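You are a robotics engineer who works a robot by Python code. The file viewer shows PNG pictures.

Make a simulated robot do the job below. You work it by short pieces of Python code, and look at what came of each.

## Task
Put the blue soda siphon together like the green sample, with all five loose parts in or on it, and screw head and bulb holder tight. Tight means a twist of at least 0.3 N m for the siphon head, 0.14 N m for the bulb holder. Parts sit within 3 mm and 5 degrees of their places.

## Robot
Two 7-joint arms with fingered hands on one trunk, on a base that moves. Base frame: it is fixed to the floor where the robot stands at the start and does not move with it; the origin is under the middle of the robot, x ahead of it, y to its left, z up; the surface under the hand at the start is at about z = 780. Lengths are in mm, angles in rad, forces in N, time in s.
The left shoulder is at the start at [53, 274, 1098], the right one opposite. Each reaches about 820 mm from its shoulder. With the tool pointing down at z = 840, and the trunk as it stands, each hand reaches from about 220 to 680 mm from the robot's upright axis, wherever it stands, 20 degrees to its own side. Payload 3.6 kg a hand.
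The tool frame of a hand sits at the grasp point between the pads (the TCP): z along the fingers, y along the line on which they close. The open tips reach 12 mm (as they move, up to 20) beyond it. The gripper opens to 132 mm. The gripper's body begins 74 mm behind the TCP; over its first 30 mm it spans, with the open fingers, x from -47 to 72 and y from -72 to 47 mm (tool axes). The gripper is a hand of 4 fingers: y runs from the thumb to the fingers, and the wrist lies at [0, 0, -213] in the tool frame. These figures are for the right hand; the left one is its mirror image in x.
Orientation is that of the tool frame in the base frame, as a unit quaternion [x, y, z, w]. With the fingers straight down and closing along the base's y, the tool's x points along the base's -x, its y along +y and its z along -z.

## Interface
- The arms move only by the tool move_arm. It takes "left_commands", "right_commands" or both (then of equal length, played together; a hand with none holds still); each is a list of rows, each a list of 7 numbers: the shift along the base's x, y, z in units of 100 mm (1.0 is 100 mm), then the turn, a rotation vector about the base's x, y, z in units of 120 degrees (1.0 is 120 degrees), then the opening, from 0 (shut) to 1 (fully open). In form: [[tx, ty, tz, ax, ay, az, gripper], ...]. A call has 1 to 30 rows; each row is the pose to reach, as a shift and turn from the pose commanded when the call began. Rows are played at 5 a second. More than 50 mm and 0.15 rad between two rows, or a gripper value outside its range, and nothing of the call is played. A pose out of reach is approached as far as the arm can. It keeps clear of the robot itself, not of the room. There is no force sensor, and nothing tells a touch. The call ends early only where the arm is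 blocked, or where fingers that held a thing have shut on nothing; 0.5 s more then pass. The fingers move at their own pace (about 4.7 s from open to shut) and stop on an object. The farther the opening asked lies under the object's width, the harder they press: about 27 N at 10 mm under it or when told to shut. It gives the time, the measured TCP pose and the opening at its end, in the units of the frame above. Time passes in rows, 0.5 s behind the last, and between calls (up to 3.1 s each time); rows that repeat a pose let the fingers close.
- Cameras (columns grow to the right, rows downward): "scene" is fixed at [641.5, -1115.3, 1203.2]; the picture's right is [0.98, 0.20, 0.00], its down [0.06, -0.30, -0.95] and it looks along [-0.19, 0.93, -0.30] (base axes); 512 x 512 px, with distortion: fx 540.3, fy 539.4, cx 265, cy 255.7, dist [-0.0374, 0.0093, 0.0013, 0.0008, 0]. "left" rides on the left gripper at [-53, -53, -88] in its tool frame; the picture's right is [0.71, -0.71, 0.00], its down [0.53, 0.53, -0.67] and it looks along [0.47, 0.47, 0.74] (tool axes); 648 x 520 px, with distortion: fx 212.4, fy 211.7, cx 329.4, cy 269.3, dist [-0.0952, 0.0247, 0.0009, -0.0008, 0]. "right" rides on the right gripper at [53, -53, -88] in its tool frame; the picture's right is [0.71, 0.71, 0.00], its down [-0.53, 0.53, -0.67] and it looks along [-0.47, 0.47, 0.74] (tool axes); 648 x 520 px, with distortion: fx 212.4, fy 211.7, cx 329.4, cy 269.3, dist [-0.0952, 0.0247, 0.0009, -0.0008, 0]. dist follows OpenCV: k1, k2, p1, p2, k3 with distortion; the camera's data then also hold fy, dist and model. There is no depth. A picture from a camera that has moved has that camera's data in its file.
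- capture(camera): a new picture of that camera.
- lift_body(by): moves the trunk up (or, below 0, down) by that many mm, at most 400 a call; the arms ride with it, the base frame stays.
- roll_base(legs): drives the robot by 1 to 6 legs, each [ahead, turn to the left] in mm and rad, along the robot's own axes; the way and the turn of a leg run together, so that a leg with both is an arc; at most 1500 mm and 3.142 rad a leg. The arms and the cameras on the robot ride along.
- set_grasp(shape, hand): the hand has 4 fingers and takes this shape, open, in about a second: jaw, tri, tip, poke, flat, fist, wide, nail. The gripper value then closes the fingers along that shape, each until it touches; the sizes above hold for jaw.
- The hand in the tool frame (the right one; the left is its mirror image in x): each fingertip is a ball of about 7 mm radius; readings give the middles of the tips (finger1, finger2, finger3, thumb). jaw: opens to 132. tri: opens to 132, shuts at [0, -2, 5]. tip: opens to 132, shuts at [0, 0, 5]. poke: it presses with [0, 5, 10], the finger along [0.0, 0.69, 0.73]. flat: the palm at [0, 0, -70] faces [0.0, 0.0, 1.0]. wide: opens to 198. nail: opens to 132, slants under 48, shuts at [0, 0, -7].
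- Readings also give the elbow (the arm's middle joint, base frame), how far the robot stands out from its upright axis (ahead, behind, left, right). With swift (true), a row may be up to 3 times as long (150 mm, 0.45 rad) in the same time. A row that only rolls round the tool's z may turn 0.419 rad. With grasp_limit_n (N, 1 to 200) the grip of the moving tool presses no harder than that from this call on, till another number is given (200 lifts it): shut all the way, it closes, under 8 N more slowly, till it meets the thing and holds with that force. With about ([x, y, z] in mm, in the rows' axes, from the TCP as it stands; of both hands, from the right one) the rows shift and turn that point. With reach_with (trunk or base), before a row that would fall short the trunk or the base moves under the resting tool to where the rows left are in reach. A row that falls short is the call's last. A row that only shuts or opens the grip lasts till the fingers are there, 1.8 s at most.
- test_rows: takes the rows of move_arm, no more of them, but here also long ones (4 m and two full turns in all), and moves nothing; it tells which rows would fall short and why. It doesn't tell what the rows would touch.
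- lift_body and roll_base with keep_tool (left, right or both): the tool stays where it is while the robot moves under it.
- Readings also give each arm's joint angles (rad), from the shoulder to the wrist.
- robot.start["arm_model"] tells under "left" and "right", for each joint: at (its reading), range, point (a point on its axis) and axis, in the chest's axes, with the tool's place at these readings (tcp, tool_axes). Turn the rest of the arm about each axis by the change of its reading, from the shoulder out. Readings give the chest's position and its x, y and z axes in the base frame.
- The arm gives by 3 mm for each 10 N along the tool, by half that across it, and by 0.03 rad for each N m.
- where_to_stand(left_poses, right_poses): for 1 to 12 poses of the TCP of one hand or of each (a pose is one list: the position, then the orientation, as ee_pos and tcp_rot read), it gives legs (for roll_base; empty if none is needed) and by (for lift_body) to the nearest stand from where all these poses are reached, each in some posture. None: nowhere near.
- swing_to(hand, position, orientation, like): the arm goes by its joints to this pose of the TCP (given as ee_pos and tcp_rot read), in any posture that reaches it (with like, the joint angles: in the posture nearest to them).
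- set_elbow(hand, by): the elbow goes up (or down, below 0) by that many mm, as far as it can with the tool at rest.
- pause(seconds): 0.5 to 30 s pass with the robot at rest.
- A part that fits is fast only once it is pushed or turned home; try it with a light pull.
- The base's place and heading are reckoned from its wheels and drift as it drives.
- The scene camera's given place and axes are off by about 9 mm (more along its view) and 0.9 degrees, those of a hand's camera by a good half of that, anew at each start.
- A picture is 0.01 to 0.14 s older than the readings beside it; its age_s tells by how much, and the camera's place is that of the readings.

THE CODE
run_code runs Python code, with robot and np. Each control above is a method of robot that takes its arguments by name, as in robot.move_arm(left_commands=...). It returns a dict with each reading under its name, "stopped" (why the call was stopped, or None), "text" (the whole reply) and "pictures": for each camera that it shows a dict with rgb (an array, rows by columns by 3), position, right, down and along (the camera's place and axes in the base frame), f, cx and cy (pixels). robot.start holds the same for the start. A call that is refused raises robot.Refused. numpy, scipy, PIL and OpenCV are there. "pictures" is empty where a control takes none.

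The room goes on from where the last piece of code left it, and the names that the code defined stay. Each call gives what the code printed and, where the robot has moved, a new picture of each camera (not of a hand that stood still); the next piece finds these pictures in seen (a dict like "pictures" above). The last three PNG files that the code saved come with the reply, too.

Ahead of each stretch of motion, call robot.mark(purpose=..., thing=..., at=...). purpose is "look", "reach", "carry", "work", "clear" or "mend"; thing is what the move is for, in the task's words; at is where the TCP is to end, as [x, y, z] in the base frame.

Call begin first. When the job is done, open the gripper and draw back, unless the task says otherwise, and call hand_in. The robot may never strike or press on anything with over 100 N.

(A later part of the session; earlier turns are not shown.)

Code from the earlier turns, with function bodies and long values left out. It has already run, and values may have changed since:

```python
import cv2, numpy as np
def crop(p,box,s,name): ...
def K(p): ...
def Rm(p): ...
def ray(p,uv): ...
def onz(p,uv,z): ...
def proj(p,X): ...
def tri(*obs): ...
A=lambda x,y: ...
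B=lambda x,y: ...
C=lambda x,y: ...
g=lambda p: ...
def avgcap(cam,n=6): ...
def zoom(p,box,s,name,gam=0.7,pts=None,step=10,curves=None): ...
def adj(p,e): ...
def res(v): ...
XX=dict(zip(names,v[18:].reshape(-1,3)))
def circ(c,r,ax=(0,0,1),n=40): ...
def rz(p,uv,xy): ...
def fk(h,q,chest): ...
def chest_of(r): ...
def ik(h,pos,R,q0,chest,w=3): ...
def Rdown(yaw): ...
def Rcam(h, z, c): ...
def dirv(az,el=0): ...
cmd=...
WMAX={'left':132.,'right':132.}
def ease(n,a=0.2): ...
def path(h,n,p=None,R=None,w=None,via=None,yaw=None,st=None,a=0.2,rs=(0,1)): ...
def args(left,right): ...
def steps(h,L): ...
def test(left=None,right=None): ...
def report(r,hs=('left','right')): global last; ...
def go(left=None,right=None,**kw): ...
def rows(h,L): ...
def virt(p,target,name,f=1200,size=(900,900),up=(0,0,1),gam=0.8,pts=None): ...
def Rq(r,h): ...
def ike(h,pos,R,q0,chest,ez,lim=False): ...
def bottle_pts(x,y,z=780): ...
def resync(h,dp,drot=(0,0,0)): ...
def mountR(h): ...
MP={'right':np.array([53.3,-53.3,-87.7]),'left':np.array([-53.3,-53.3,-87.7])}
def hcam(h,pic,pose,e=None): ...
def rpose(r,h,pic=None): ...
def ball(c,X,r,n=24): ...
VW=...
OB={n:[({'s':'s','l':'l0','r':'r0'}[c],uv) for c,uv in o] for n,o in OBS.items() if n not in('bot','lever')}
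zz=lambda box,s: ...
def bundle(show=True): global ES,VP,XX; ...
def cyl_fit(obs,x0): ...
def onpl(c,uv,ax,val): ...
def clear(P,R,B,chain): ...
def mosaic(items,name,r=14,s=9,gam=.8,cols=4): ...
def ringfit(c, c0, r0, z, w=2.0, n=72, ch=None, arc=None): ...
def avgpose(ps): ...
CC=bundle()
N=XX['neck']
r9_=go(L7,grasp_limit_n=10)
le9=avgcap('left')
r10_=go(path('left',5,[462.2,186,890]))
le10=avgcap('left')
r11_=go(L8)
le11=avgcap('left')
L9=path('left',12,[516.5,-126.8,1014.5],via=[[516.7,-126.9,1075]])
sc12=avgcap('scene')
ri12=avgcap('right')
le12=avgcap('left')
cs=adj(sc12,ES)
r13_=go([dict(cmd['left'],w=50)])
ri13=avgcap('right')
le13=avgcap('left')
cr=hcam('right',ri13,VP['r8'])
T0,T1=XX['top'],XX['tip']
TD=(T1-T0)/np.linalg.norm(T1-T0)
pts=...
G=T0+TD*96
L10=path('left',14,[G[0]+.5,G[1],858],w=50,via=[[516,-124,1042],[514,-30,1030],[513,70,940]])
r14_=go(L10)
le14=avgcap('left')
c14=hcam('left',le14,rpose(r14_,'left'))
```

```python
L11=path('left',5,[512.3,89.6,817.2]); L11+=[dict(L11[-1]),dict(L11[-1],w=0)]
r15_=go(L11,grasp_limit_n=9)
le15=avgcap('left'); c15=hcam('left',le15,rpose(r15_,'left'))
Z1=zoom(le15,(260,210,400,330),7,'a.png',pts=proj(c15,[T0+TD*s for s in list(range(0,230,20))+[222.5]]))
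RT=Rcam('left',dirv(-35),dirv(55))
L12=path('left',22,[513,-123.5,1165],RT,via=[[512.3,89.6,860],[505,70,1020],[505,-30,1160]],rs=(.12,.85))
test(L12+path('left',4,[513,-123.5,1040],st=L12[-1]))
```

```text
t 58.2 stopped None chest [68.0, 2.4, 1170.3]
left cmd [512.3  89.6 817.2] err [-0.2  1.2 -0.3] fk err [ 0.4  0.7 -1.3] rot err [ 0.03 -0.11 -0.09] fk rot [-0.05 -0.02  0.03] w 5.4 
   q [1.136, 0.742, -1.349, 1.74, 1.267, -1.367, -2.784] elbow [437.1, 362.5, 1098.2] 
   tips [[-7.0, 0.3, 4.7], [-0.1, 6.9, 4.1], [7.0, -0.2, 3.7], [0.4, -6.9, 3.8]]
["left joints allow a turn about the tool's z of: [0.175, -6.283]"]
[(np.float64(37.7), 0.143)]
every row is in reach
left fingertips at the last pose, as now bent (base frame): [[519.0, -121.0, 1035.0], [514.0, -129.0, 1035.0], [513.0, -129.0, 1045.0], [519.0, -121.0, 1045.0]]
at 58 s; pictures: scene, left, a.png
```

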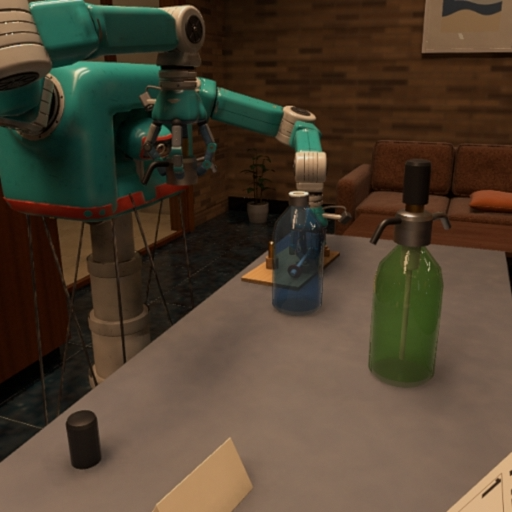

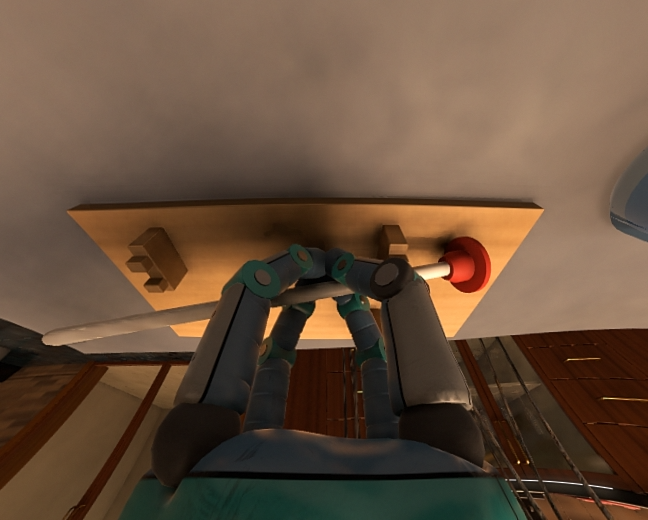

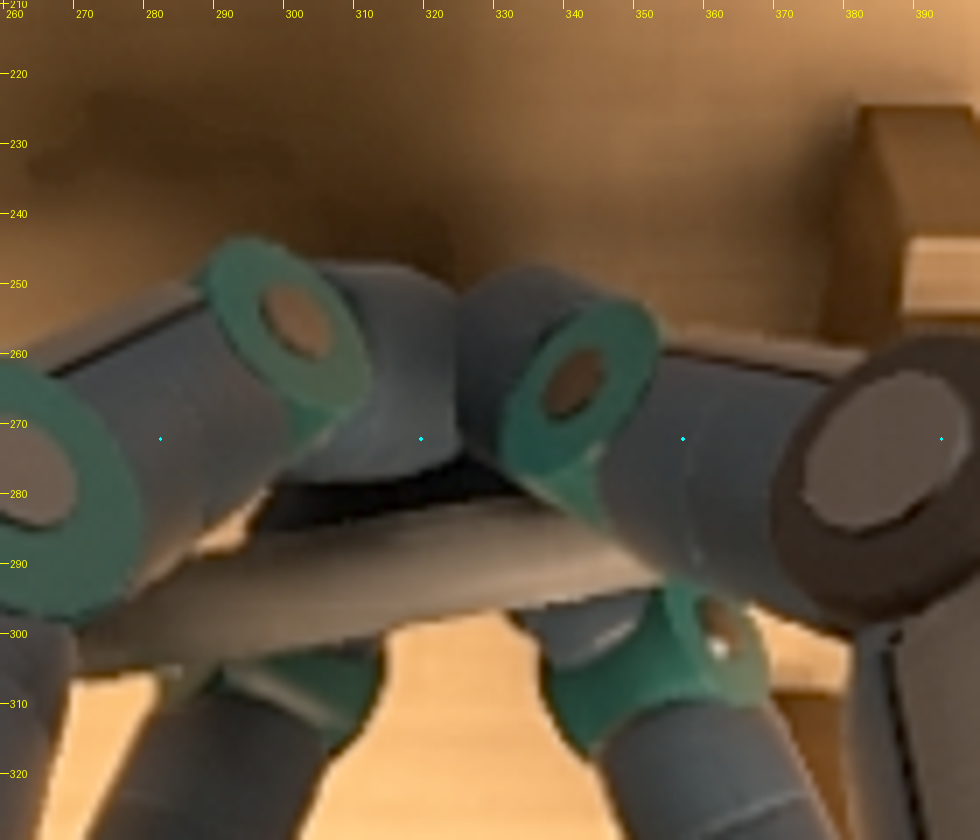

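```python
sc15=avgcap('scene',10); ri15=avgcap('right')
Z2=zoom(sc15,(270,200,350,290),10,'a.png',gam=.6)
cr=hcam('right',ri15,VP['r8']); V2=virt(cr,T0+TD*60,'b.png',f=2500,size=(900,700),pts=[T0+TD*s for s in range(0,230,10)])
mosaic([(le15,(43,339),'tip'),(le15,(67,210),'c3'),(le15,(543,209),'c1')],'c.png')
print(proj(c15,[XX['c3'],XX['c1']]),rpose(r15_,'left')[0])
```

```text
[[ 66.86 206.53]
 [544.57 205.43]] [512.89  90.53 815.69]
at 58 s; pictures: a.png, b.png, c.png
```

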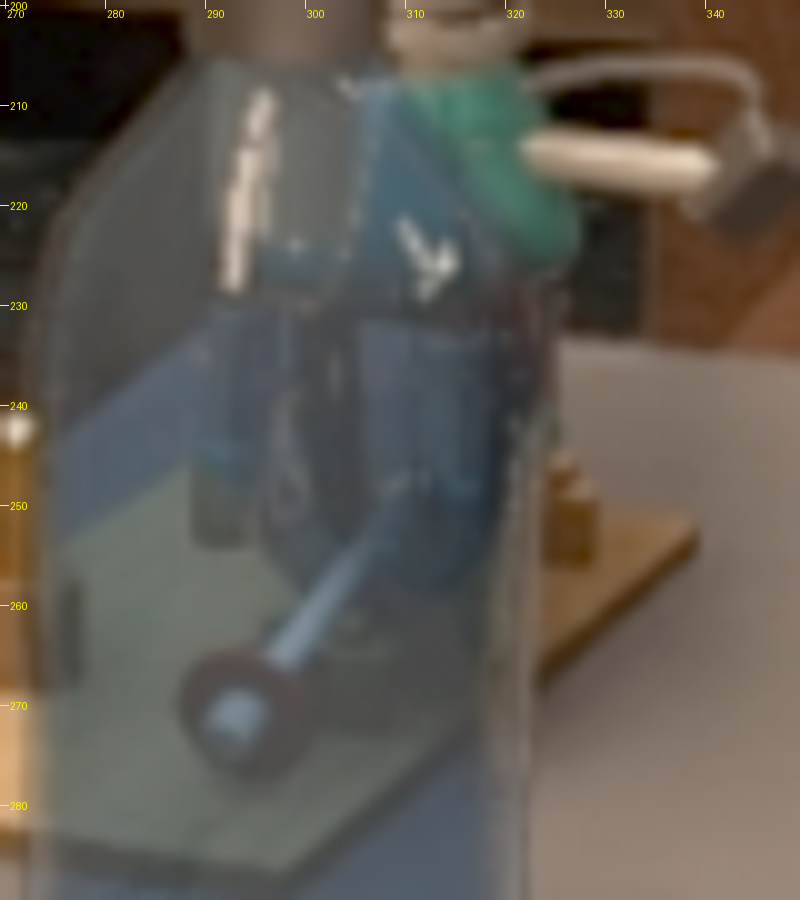

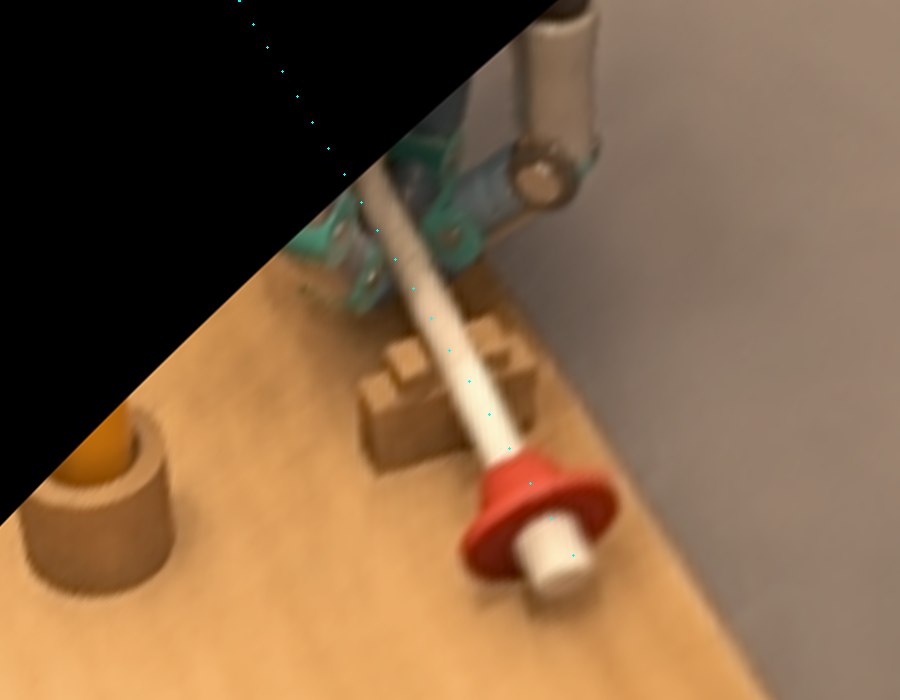

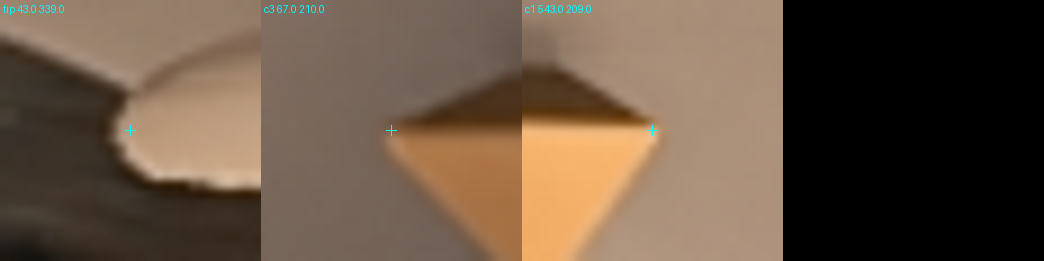

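```python
robot.mark(purpose='mend',thing='riser tube',at=list(cmd['left']['p']))
r16_=go([dict(cmd['left'],w=w) for w in(14,20,32)])
le16=avgcap('left'); ri16=avgcap('right')
cr=hcam('right',ri16,VP['r8']); V2=virt(cr,T0+TD*60,'b.png',f=2500,size=(900,700),pts=[T0+TD*s for s in range(0,230,10)])
```

```text
t 60.4 stopped None chest [68.0, 2.4, 1170.3]
left cmd [512.3  89.6 817.2] err [-0.3  1.1 -0.3] fk err [ 1.   0.5 -0.6] rot err [ 0.03 -0.11 -0.09] fk rot [-0.01 -0.12 -0.01] w 30.9 
   q [1.138, 0.742, -1.349, 1.74, 1.267, -1.368, -2.784] elbow [437.1, 362.5, 1098.2] 
   tips [[-23.2, 0.0, 4.9], [0.4, 23.8, 5.5], [21.9, 0.2, 5.3], [-0.5, -22.6, 5.3]]
["left joints allow a turn about the tool's z of: [0.175, -6.283]"]
at 60 s; pictures: scene, left, b.png
```

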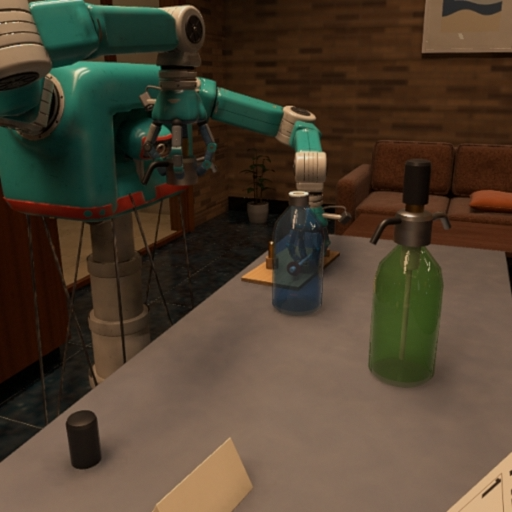

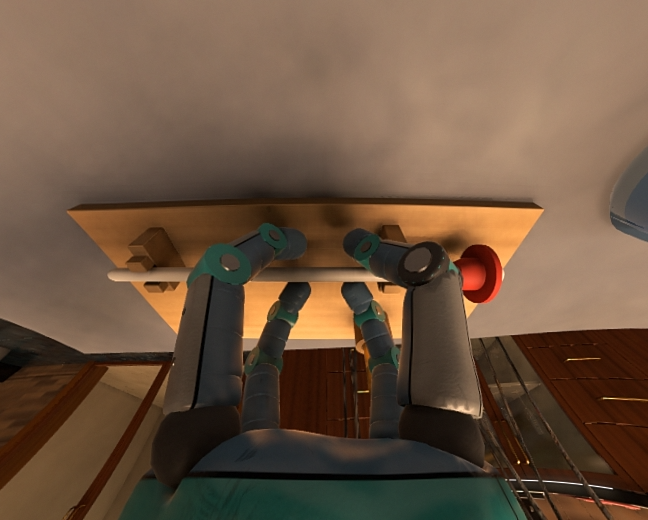

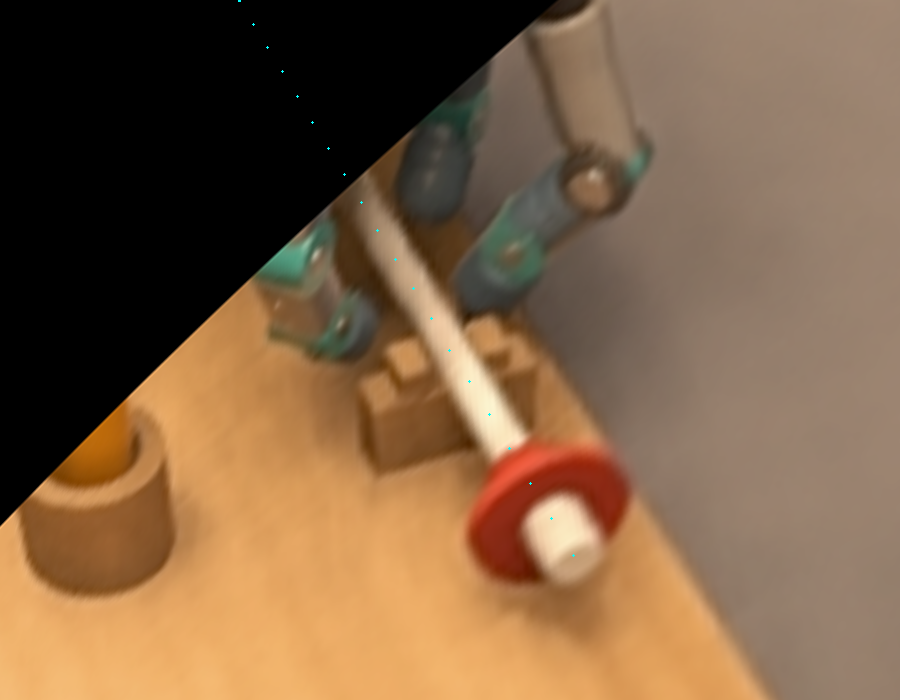

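```python
def corner(p,uv,w=4):
    g=cv2.cvtColor(p['rgb'],cv2.COLOR_RGB2LAB)[...,2].astype('f')
    return tuple(cv2.cornerSubPix(g,np.array([[uv]],'f'),(w,w),(-1,-1),(3,40,.01))[0,0].astype(float))
it=[]
for k,pic,r in(('l10',le10,r10_),('l11',le11,r11_),('l14',le14,r14_),('l13',le13,r13_)):
    VW[k]=('left',pic,rpose(r,'left'),0); c=hcam('left',pic,VW[k][2])
    for n in {'l10':['c3','c2'],'l11':['c3','c1','c4'],'l14':['c3','c1'],'l13':['c3','c4']}[k]:
        it.append((pic,tuple(proj(c,XX[n])[0].round()),k+n))
it+=[(le16,(107,275),'tip'),(le16,(326,275),'mid')]
mosaic(it,'a.png',r=9,s=13)
p16,R16=avgpose([rpose(r15_,'left'),rpose(r16_,'left')])
cr=hcam('right',ri16,VP['r8'])
V2=virt(cr,T0+TD*90,'b.png',f=5000,size=(900,700),pts=np.vstack([[T0+TD*s for s in range(0,230,10)]]+[ball(cr,p16+R16@t,7) for t in r16_['left_fingertips']])); print(p16)
```

```text
[513.01  90.47 815.88]
at 60 s; pictures: a.png, b.png
```

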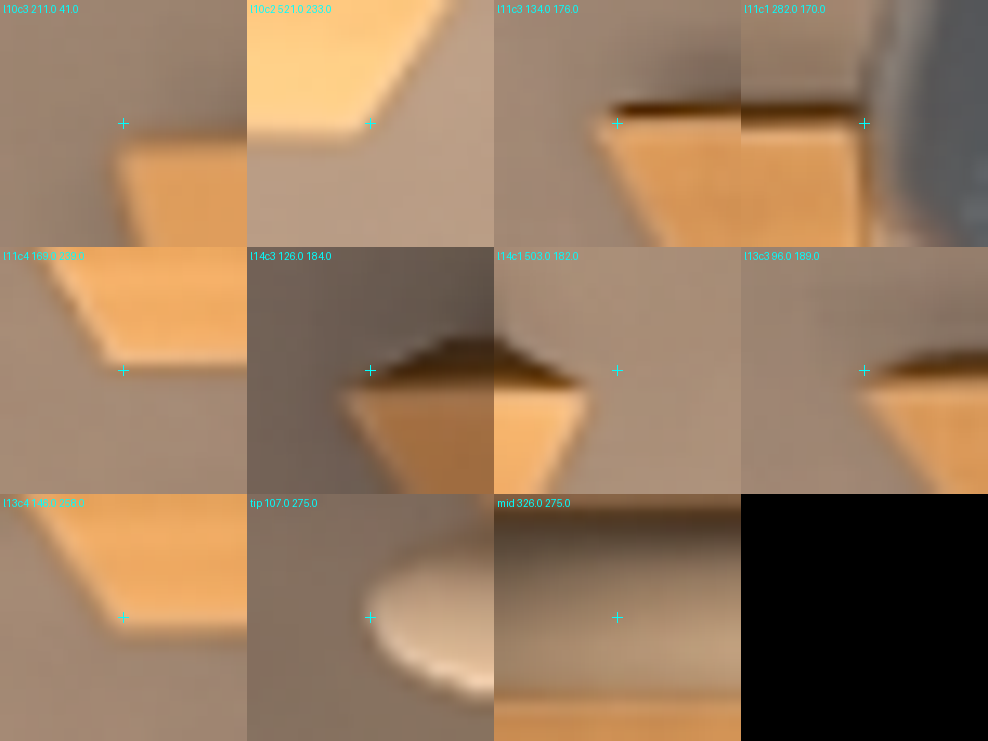

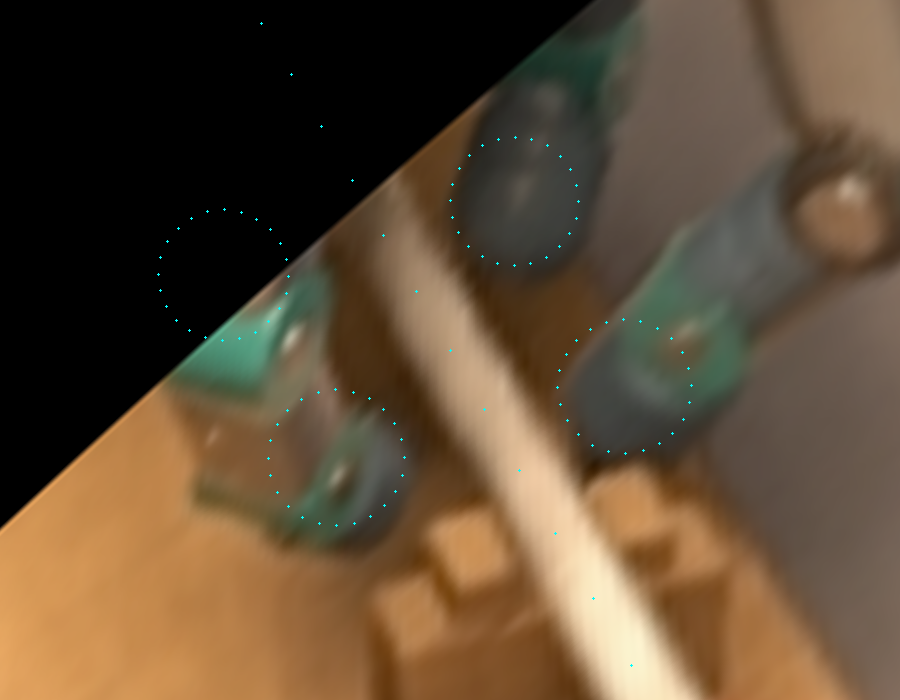

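```python
VW['l9']=('left',le9,rpose(r9_,'left'),0); VW['l16']=('left',le16,(p16,R16),0)
OB['c3']+=[('l9',(177.2,26.3)),('l10',(210.3,42.5)),('l11',(131.8,175.5)),('l14',(123.7,185.4)),('l13',(95.6,190.4)),('l16',(66,209.9))]
OB['c2']+=[('l9',(549.3,257.7)),('l10',(520.1,234.1))]
OB['c1']+=[('l11',(281.3,170.2)),('l14',(500.9,183.3)),('l16',(543.9,208.5))]
OB['c4']+=[('l11',(166.9,238.7)),('l13',(145.5,259.3))]
CC=bundle()
T0,T1=XX['top'],XX['tip']; TD=(T1-T0)/np.linalg.norm(T1-T0)
al=np.radians(18); td=dirv(75.3)
zt=np.array([0,0,-1.])*np.cos(al)+td*np.sin(al); xt=-(td*np.cos(al)+np.array([0,0,1.])*np.sin(al)); RP=np.array([xt,np.cross(zt,xt),zt]).T
print('cam side',RP@MP['left'])
PIN=T0+td*42
L13=path('left',10,PIN-5*zt+[0,0,74]+td*8,RP,via=[[512.3,89,850]],rs=(.25,1))
t=robot.test_rows(**args(L13,None))['text']; print(t,steps('left',L13))
if t.startswith('every') and steps('left',L13)[1]<.15:
    robot.mark(purpose='mend',thing='riser tube',at=list(PIN))
    r17_=go(L13)
    r17_=robot.set_grasp(shape='tip',hand='left'); WMAX['left']=132.; cmd['left']['w']=132.; report(r17_,['left'])
```

```text
cost 31.3 n 103 od [ 0.73 -0.22] 0.08 tz 2.67
s [ 0.7  -1.02 -2.87] [-0.1   0.5  -0.01]
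l [ 2.15 -5.74  3.28] [-0.07  0.06 -0.1 ]
r [0.63 1.29 5.12] [-0.65 -0.11 -0.24]
c1 [508.07 -39.84 788.54] []
c2 [373.27  -4.03 788.79] []
c3 [579.63 230.42 788.76] []
c4 [444.94 266.26 788.77] []
ins [460.98 189.59 848.63] []
bulb [430.32  73.85 845.79] [('s', [0.3, 0.8])]
tip [544.94 212.03 814.34] []
top [487.89  -2.99 814.21] []
head [ 444.27 -143.84  853.03] []
tc1 [423.22 447.72 782.67] []
tc2 [1010.82  349.21  782.63] []
spout [ 384.76 -188.99  788.45] []
bot2 [ 833.59   -1.94 1007.65] []
neck [ 516.21 -125.03 1006.3 ] []
{'r0': [0.2, -0.2, 0.2], 'l0': [-0.3, 0.1, 0.8], 'r2': [0.1, 0.0, -0.0], 'r3': [-0.3, 0.1, 0.0], 'l3': [-1.1, 0.2, 0.1], 'r4': [0.1, 0.9, 0.0], 'l4': [0.0, -0.0, -0.0], 'l8': [0.0, 0.2, -0.3], 'r8': [0.3, -0.2, -0.3], 'l10': [0.0, 0.1, -0.1], 'l11': [-0.4, -0.2, -0.2], 'l14': [-0.3, -0.7, -0.1], 'l13': [0.6, 0.1, 0.1], 'l9': [0.5, -0.5, 0.2], 'l16': [0.4, 0.0, -0.6]}
cam side [57.54  9.29 99.88]
every row is in reach
left fingertips at the last pose, as now bent (base frame): [[506.0, 67.0, 895.0], [478.0, 52.0, 888.0], [495.0, 26.0, 882.0], [522.0, 40.0, 888.0]] (np.float64(13.6), 0.136)
t 62.9 stopped None chest [67.2, 2.4, 1173.1]
left cmd [500.2  43.9 893. ] err [-1.   0.3  1.8] fk err [-0.5  0.1  4.1] rot err [ 0.21 -0.02  0.14] fk rot [ 0.15 -0.11  0.01] w 30.9 
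   q [1.37, 0.496, -1.365, 1.658, 1.335, -1.759, -1.803] elbow [458.7, 265.0, 1137.8] 
   tips [[-23.2, 0.0, 4.9], [0.4, 23.8, 5.5], [21.9, 0.2, 5.3], [-0.5, -22.6, 5.3]]
["left joints allow a turn about the tool's z of: [1.222, -4.887]"]
t 63.8 stopped None chest [67.3, 2.5, 1173.1]
left cmd [500.2  43.9 893. ] err [-0.7  0.6  1.7] fk err [-0.6  0.6  3.3] rot err [ 0.12 -0.07 -0.03] fk rot [ 0.12  0.02 -0.02] w 131.2 
   q [1.368, 0.497, -1.365, 1.658, 1.335, -1.758, -1.805] elbow [462.6, 266.4, 1138.6] 
   tips [[-88.2, -0.3, -2.7], [-0.9, 71.0, 6.1], [87.9, 0.3, -3.6], [-0.4, -71.1, 6.1]]
at 64 s; pictures: scene, left
```

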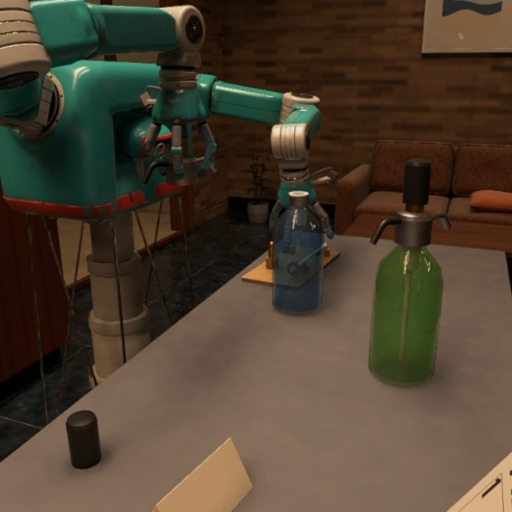

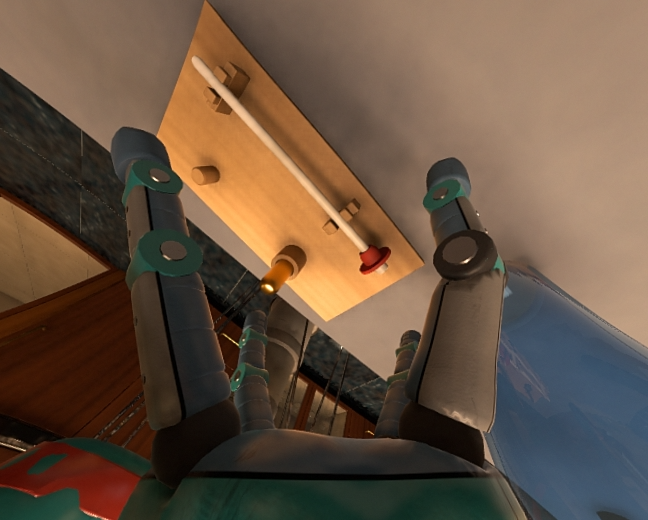

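```python
L14=path('left',18,PIN-5*zt+[0.3,-0.4,0],w=24,via=[cmd['left']['p']+[-0.5,-2,-14]],a=.5)
robot.mark(purpose='reach',thing='riser tube',at=list(L14[-1]['p']))
r18_=go(L14)
le18=avgcap('left'); ri18=avgcap('right'); p18,R18=rpose(r18_,'left'); c18=hcam('left',le18,(p18,R18)); print(p18+R18@[0,0,5],PIN)
cr=hcam('right',ri18,VP['r8']); line=[T0+TD*s for s in range(0,230,10)]
V2=virt(cr,T0+TD*30,'b.png',f=4000,size=(900,700),pts=np.vstack([line]+[ball(cr,p18+R18@t,7) for t in r18_['left_fingertips']]))
Z1=zoom(le18,(250,190,420,350),6,'a.png',pts=proj(c18,np.vstack([line]+[ball(c18,p18+R18@t,7) for t in r18_['left_fingertips']])))
```

```text
t 67.8 stopped None chest [67.3, 2.5, 1173.1]
left cmd [498.5  35.7 819. ] err [-2.3  1.  -0.9] fk err [-0.8  0.9  2.1] rot err [ 0.12 -0.07 -0.03] fk rot [ 0.16  0.02 -0.08] w 23.8 
   q [1.269, 0.407, -1.452, 1.531, 1.218, -1.648, -1.829] elbow [451.3, 253.9, 1096.3] 
   tips [[-95.7, 0.1, -8.6], [0.2, 18.1, 5.3], [95.2, 0.1, -10.2], [0.4, -18.4, 5.0]]
["left joints allow a turn about the tool's z of: [1.222, -5.061]"]
[497.84  38.17 814.15] [498.55  37.63 814.21]
at 68 s; pictures: scene, left, b.png, a.png
```

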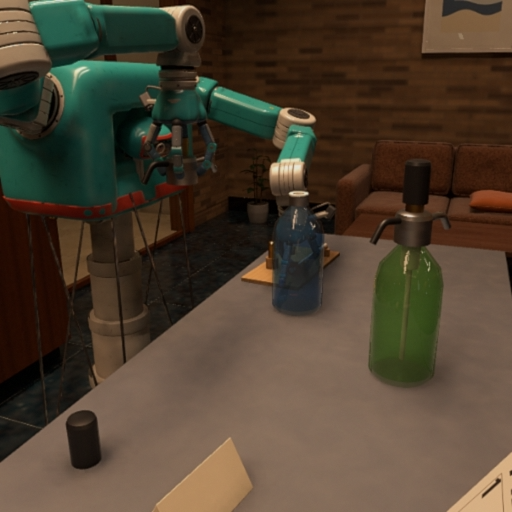

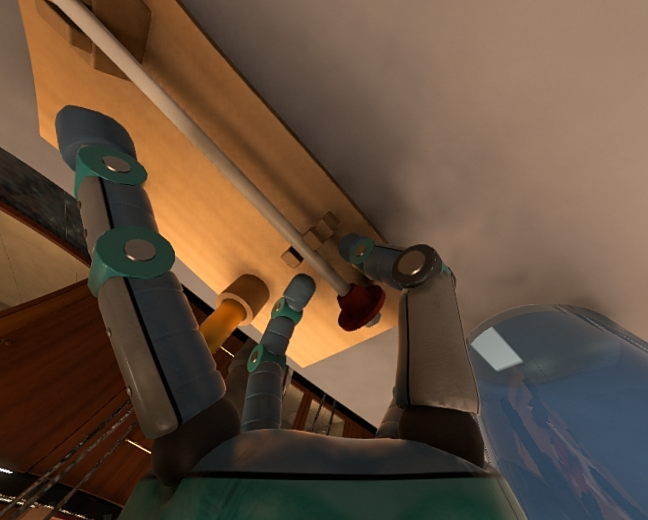

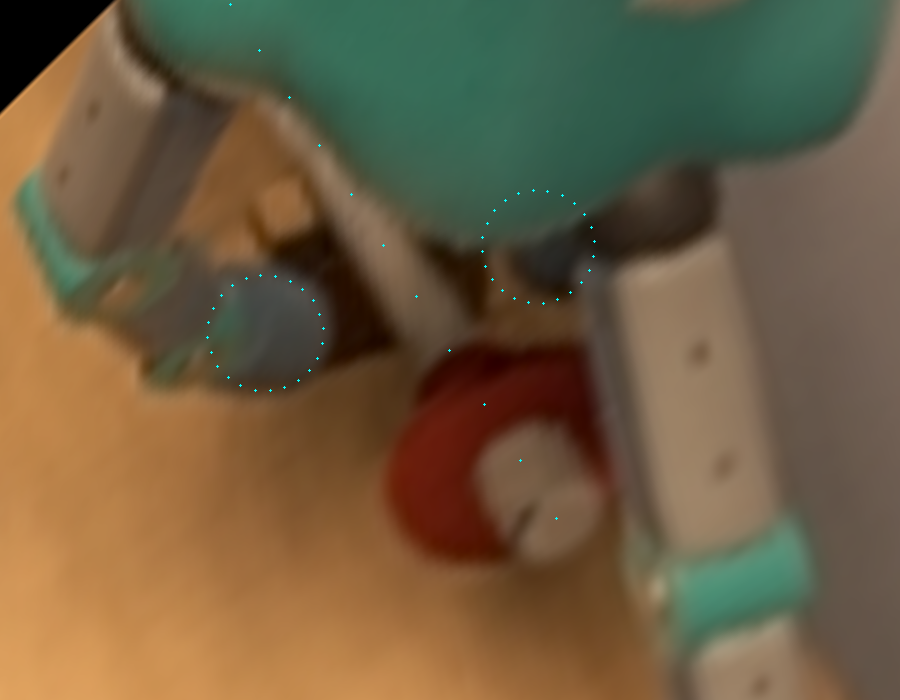

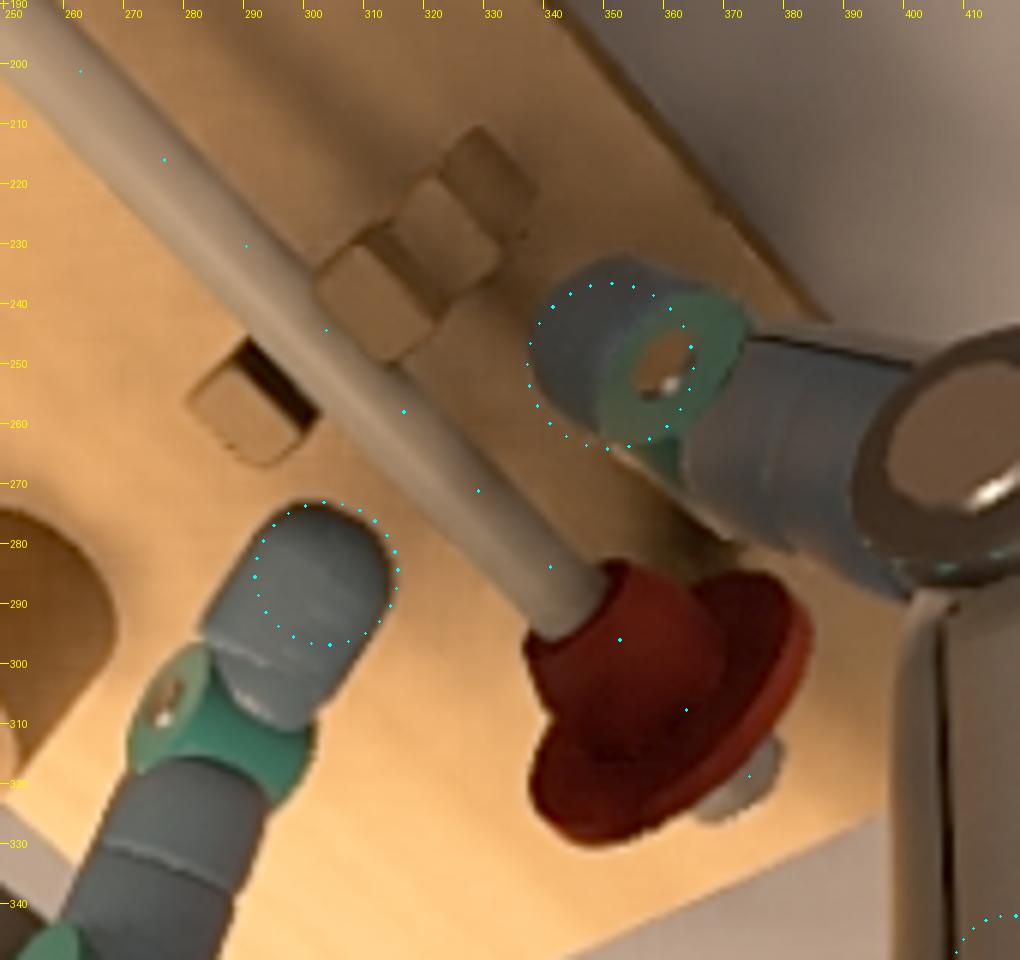

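```python
r19_=go([dict(cmd['left'],w=0)],grasp_limit_n=7)
le19=avgcap('left'); Z1=zoom(le19,(250,190,420,350),6,'a.png',pts=proj(c18,line))
```

```text
t 69.5 stopped None chest [67.3, 2.5, 1173.1]
left cmd [498.5  35.7 819. ] err [-2.6  0.6 -1.2] fk err [-0.5  0.3  2. ] rot err [ 0.12 -0.07 -0.03] fk rot [ 0.15 -0.11  0.01] w 3.5 
   q [1.269, 0.405, -1.452, 1.529, 1.216, -1.648, -1.827] elbow [451.3, 253.9, 1096.3] 
   tips [[-87.8, 0.4, -2.7], [-0.5, 7.9, 4.6], [88.0, 0.1, -3.2], [0.2, -8.2, 5.3]]
["left joints allow a turn about the tool's z of: [1.222, -5.061]"]
at 70 s; pictures: scene, left, a.png
```

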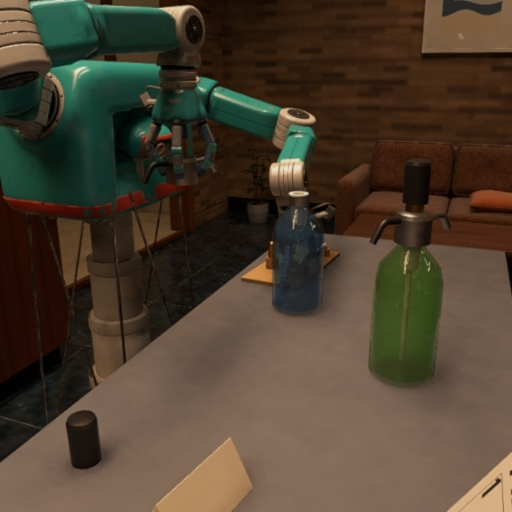

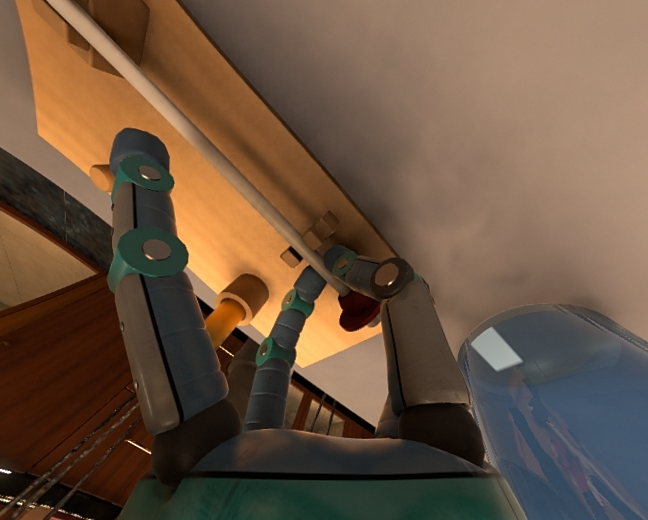

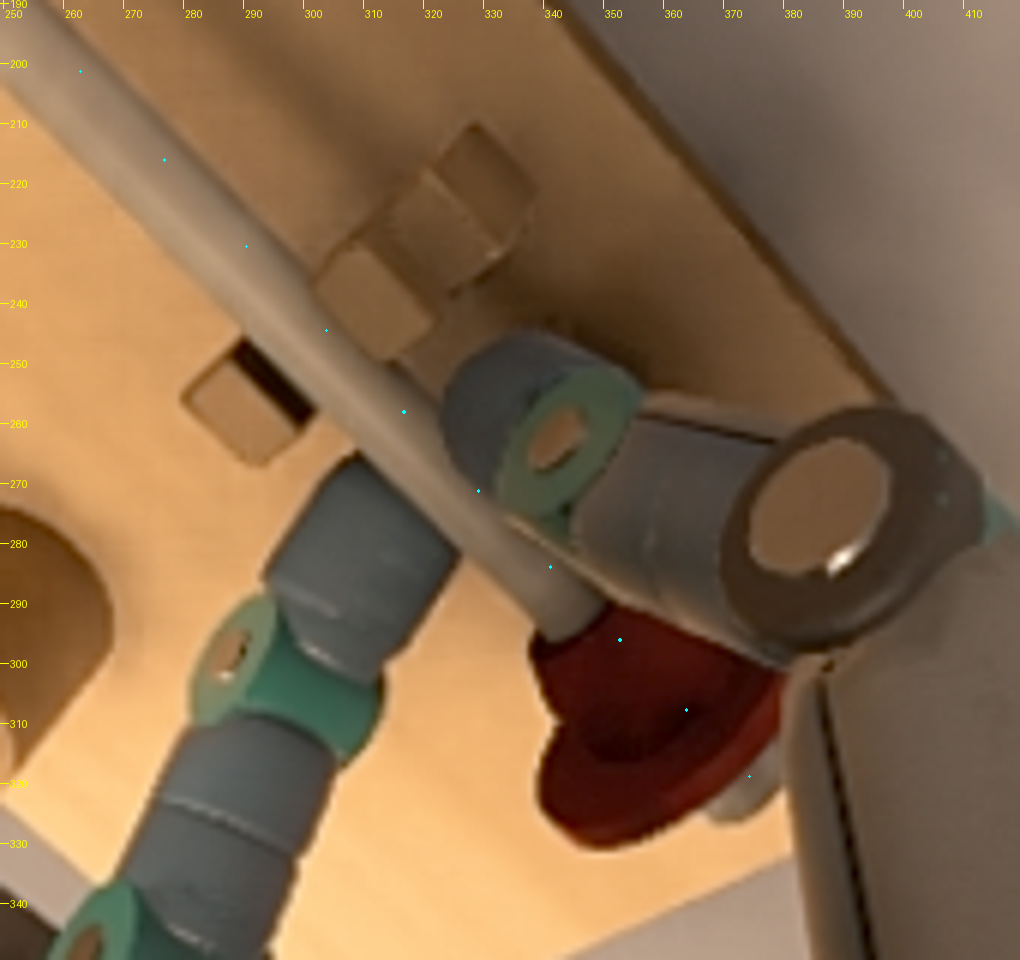

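```python
robot.mark(purpose='carry',thing='riser tube',at=[516,-126,1045])
r20_=go(path('left',7,cmd['left']['p']+[1,4,55]))
le20=avgcap('left'); Z1=zoom(le20,(0,0,420,350),3,'a.png',pts=proj(c18,line),step=50)
```

```text
t 71.5 stopped None chest [67.3, 2.6, 1173.1]
left cmd [499.5  39.7 874. ] err [-0.8  0.5  2.1] fk err [-0.7  0.8  3.5] rot err [ 0.12 -0.07 -0.03] fk rot [ 0.13 -0.01  0.02] w 3.3 
   q [1.34, 0.469, -1.382, 1.627, 1.3, -1.737, -1.808] elbow [460.8, 257.9, 1125.2] 
   tips [[-75.8, 0.3, 4.3], [-0.5, 7.9, 4.6], [76.9, 0.5, 3.6], [0.2, -8.2, 5.3]]
["left joints allow a turn about the tool's z of: [1.222, -4.887]"]
at 71 s; pictures: scene, left, a.png
```

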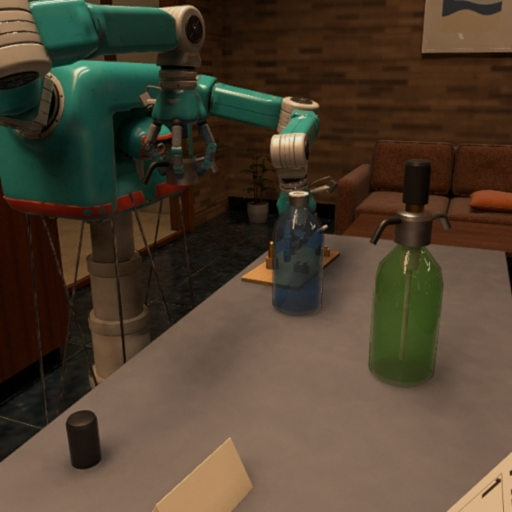

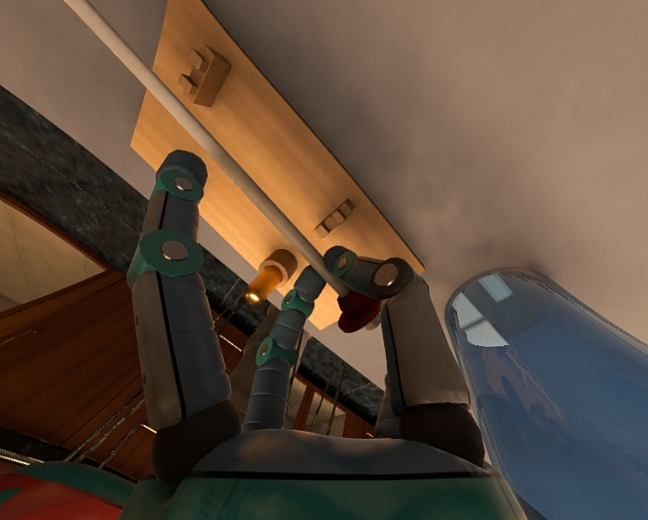

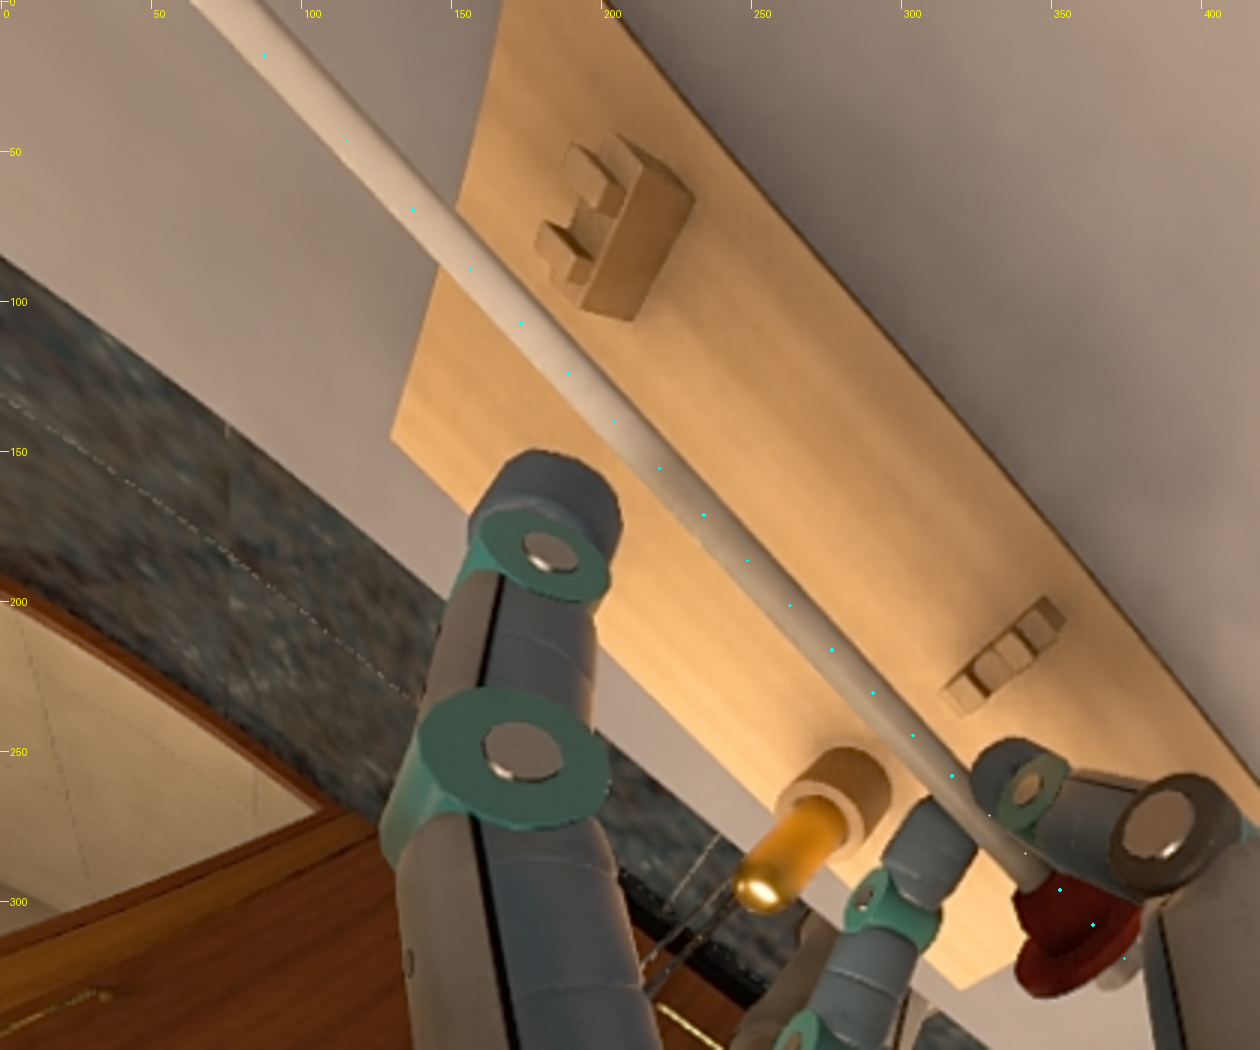

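```python
def Rpin(az,a):
    z=dirv(az,-a); x=dirv(az,90-a); return np.array([x,np.cross(z,x),z]).T
RT=Rpin(-50,19.3); NK=np.array([516.3,-126.0,1010.])
L15=path('left',24,NK+[0,-.5,205]-5*RT[:,2],RT,via=[[500,40,1000],[500,15,1150],[508,-60,1218]],rs=(.05,.8))
tt=np.array([-180.5*np.cos(np.radians(19.3)),0,5+180.5*np.sin(np.radians(19.3))])
print(np.array([k['p']+k['R']@tt for k in L15]).round()[::2])
t=robot.test_rows(**args(L15+path('left',4,NK+[0,0,14],Rpin(-50,46),st=L15[-1]),None))['text']; print(t,steps('left',L15))
if t.startswith('every') and steps('left',L15)[1]<.15:
    r21_=go(L15)
    sc21=avgcap('scene');ri21=avgcap('right')
    ax=[NK+[0,0,z] for z in range(0,220,10)]
    cr=hcam('right',ri21,VP['r8']); V2=virt(cr,NK+[0,0,25],'b.png',f=2500,size=(700,900),pts=ax)
    cs=adj(sc21,ES); V3=virt(cs,NK+[0,0,110],'c.png',f=3200,size=(600,1000),gam=.6,pts=ax)
```

```text
[[ 546.  216.  870.]
 [ 544.  216.  889.]
 [ 530.  214.  897.]
 [ 516.  204.  907.]
 [ 505.  184.  920.]
 [ 497.  153.  939.]
 [ 493.  112.  961.]
 [ 494.   64.  984.]
 [ 502.   -3. 1015.]
 [ 511.  -61. 1036.]
 [ 514.  -97. 1036.]
 [ 516. -121. 1035.]]
every row is in reach
left fingertips at the last pose, as now bent (base frame): [[483.0, -86.0, 968.0], [512.0, -133.0, 1021.0], [553.0, -169.0, 1074.0], [525.0, -123.0, 1021.0]] (np.float64(25.6), 0.118)
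t 76.8 stopped None chest [67.3, 2.5, 1173.4]
left cmd [ 513.3 -122.9 1216.7] err [0.7 1.9 0.4] fk err [0.1 1.2 3.2] rot err [-0.11 -0.1  -0.23] fk rot [-0.04 -0.24 -0.05] w 3.3 
   q [1.405, 0.562, -0.813, 2.114, 0.639, -1.318, -0.552] elbow [464.5, 286.2, 1168.9] 
   tips [[-75.8, 0.3, 4.3], [-0.5, 7.9, 4.6], [76.9, 0.5, 3.6], [0.2, -8.2, 5.3]]
["left joints allow a turn about the tool's z of: [4.887, -2.443]"]
at 77 s; pictures: scene, left, b.png, c.png
```

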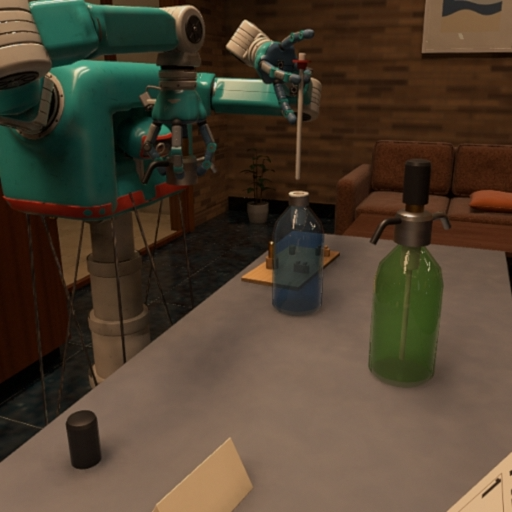

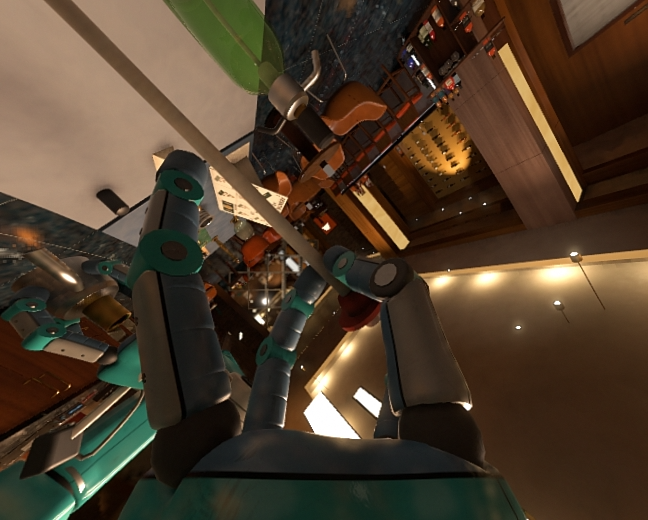

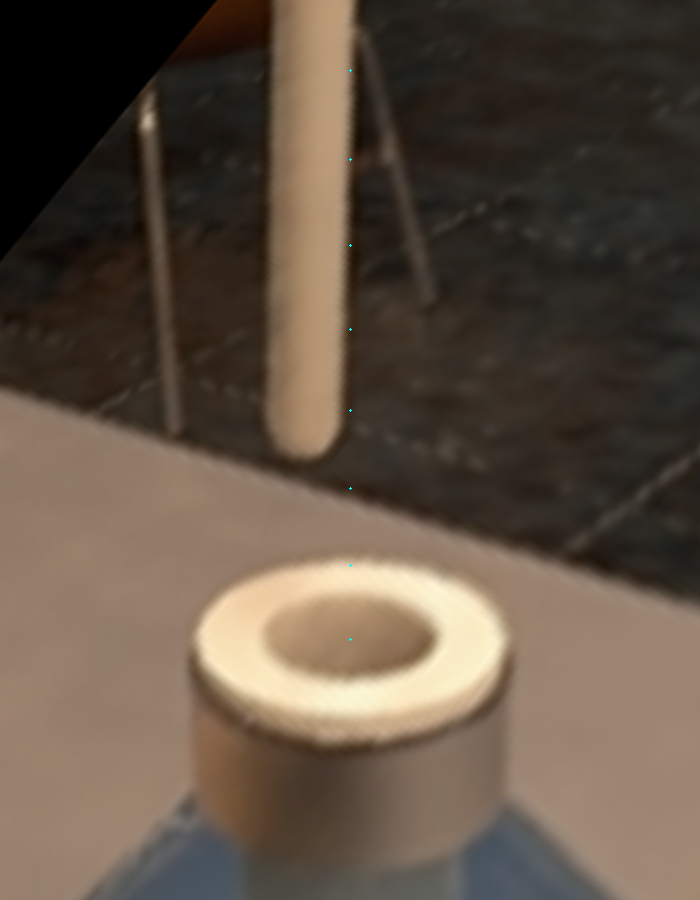

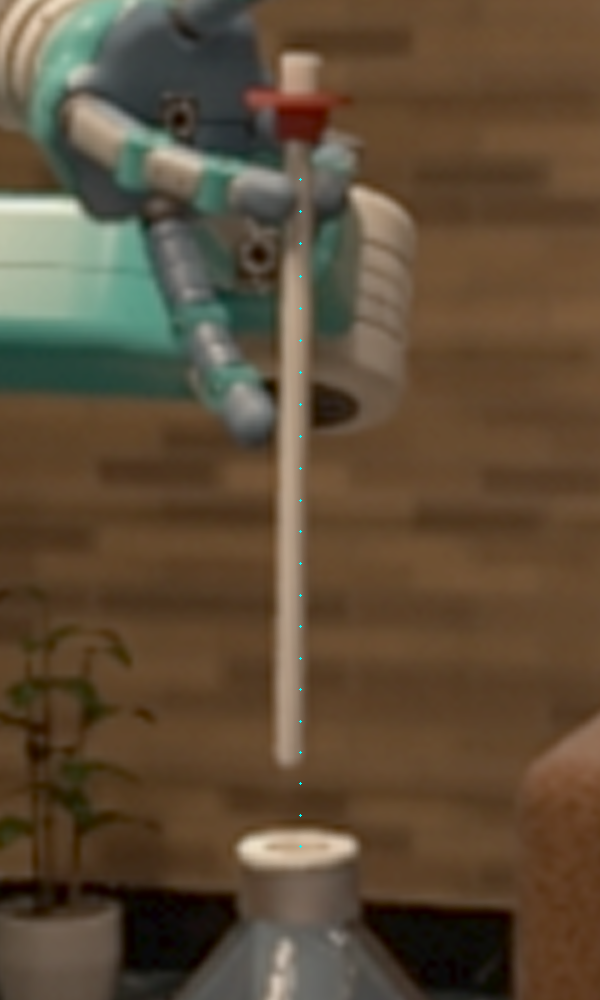

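```python
def pinpose(z,a,d=(0,-.7),w=0): R=Rpin(-50,a); return {'p':np.array([NK[0]+d[0],NK[1]+d[1],z])-5*R[:,2],'R':R,'w':w}
zs=[1212,1206,1198,1188,1176,1162,1148,1134,1121,1110,1100,1091,1083,1076,1070,1065]
als=[18.5,17.7,17.6,17.6,17.6,17.6,17.6,18,20,24,29,34,39,43,45.5,47]
L16=[pinpose(z,a) for z,a in zip(zs,als)]
r22_=go(L16)
sc22=avgcap('scene');ri22=avgcap('right')
ax=[NK+[0,0,z] for z in range(-200,120,10)]
cr=hcam('right',ri22,VP['r8']); V2=virt(cr,NK+[0,0,-20],'b.png',f=1300,size=(700,900),pts=ax)
cs=adj(sc22,ES); V3=virt(cs,NK+[0,0,-20],'c.png',f=3200,size=(600,1000),gam=.6,pts=ax)
```

```text
t 80.5 stopped None chest [67.4, 2.5, 1173.4]
left cmd [ 514.1 -124.1 1068.7] err [-0.  -1.  -0.2] fk err [-1.3 -1.   2.8] rot err [ 0.13  0.23 -0.08] fk rot [ 0.13  0.01 -0.09] w 3.3 
   q [1.365, 0.473, -0.977, 1.922, 0.902, -1.407, -0.656] elbow [462.9, 260.3, 1147.4] 
   tips [[-75.8, 0.3, 4.3], [-0.5, 7.9, 4.6], [76.9, 0.5, 3.6], [0.2, -8.2, 5.3]]
["left joints allow a turn about the tool's z of: [5.411, -3.142]"]
at 80 s; pictures: scene, left, b.png, c.png
```

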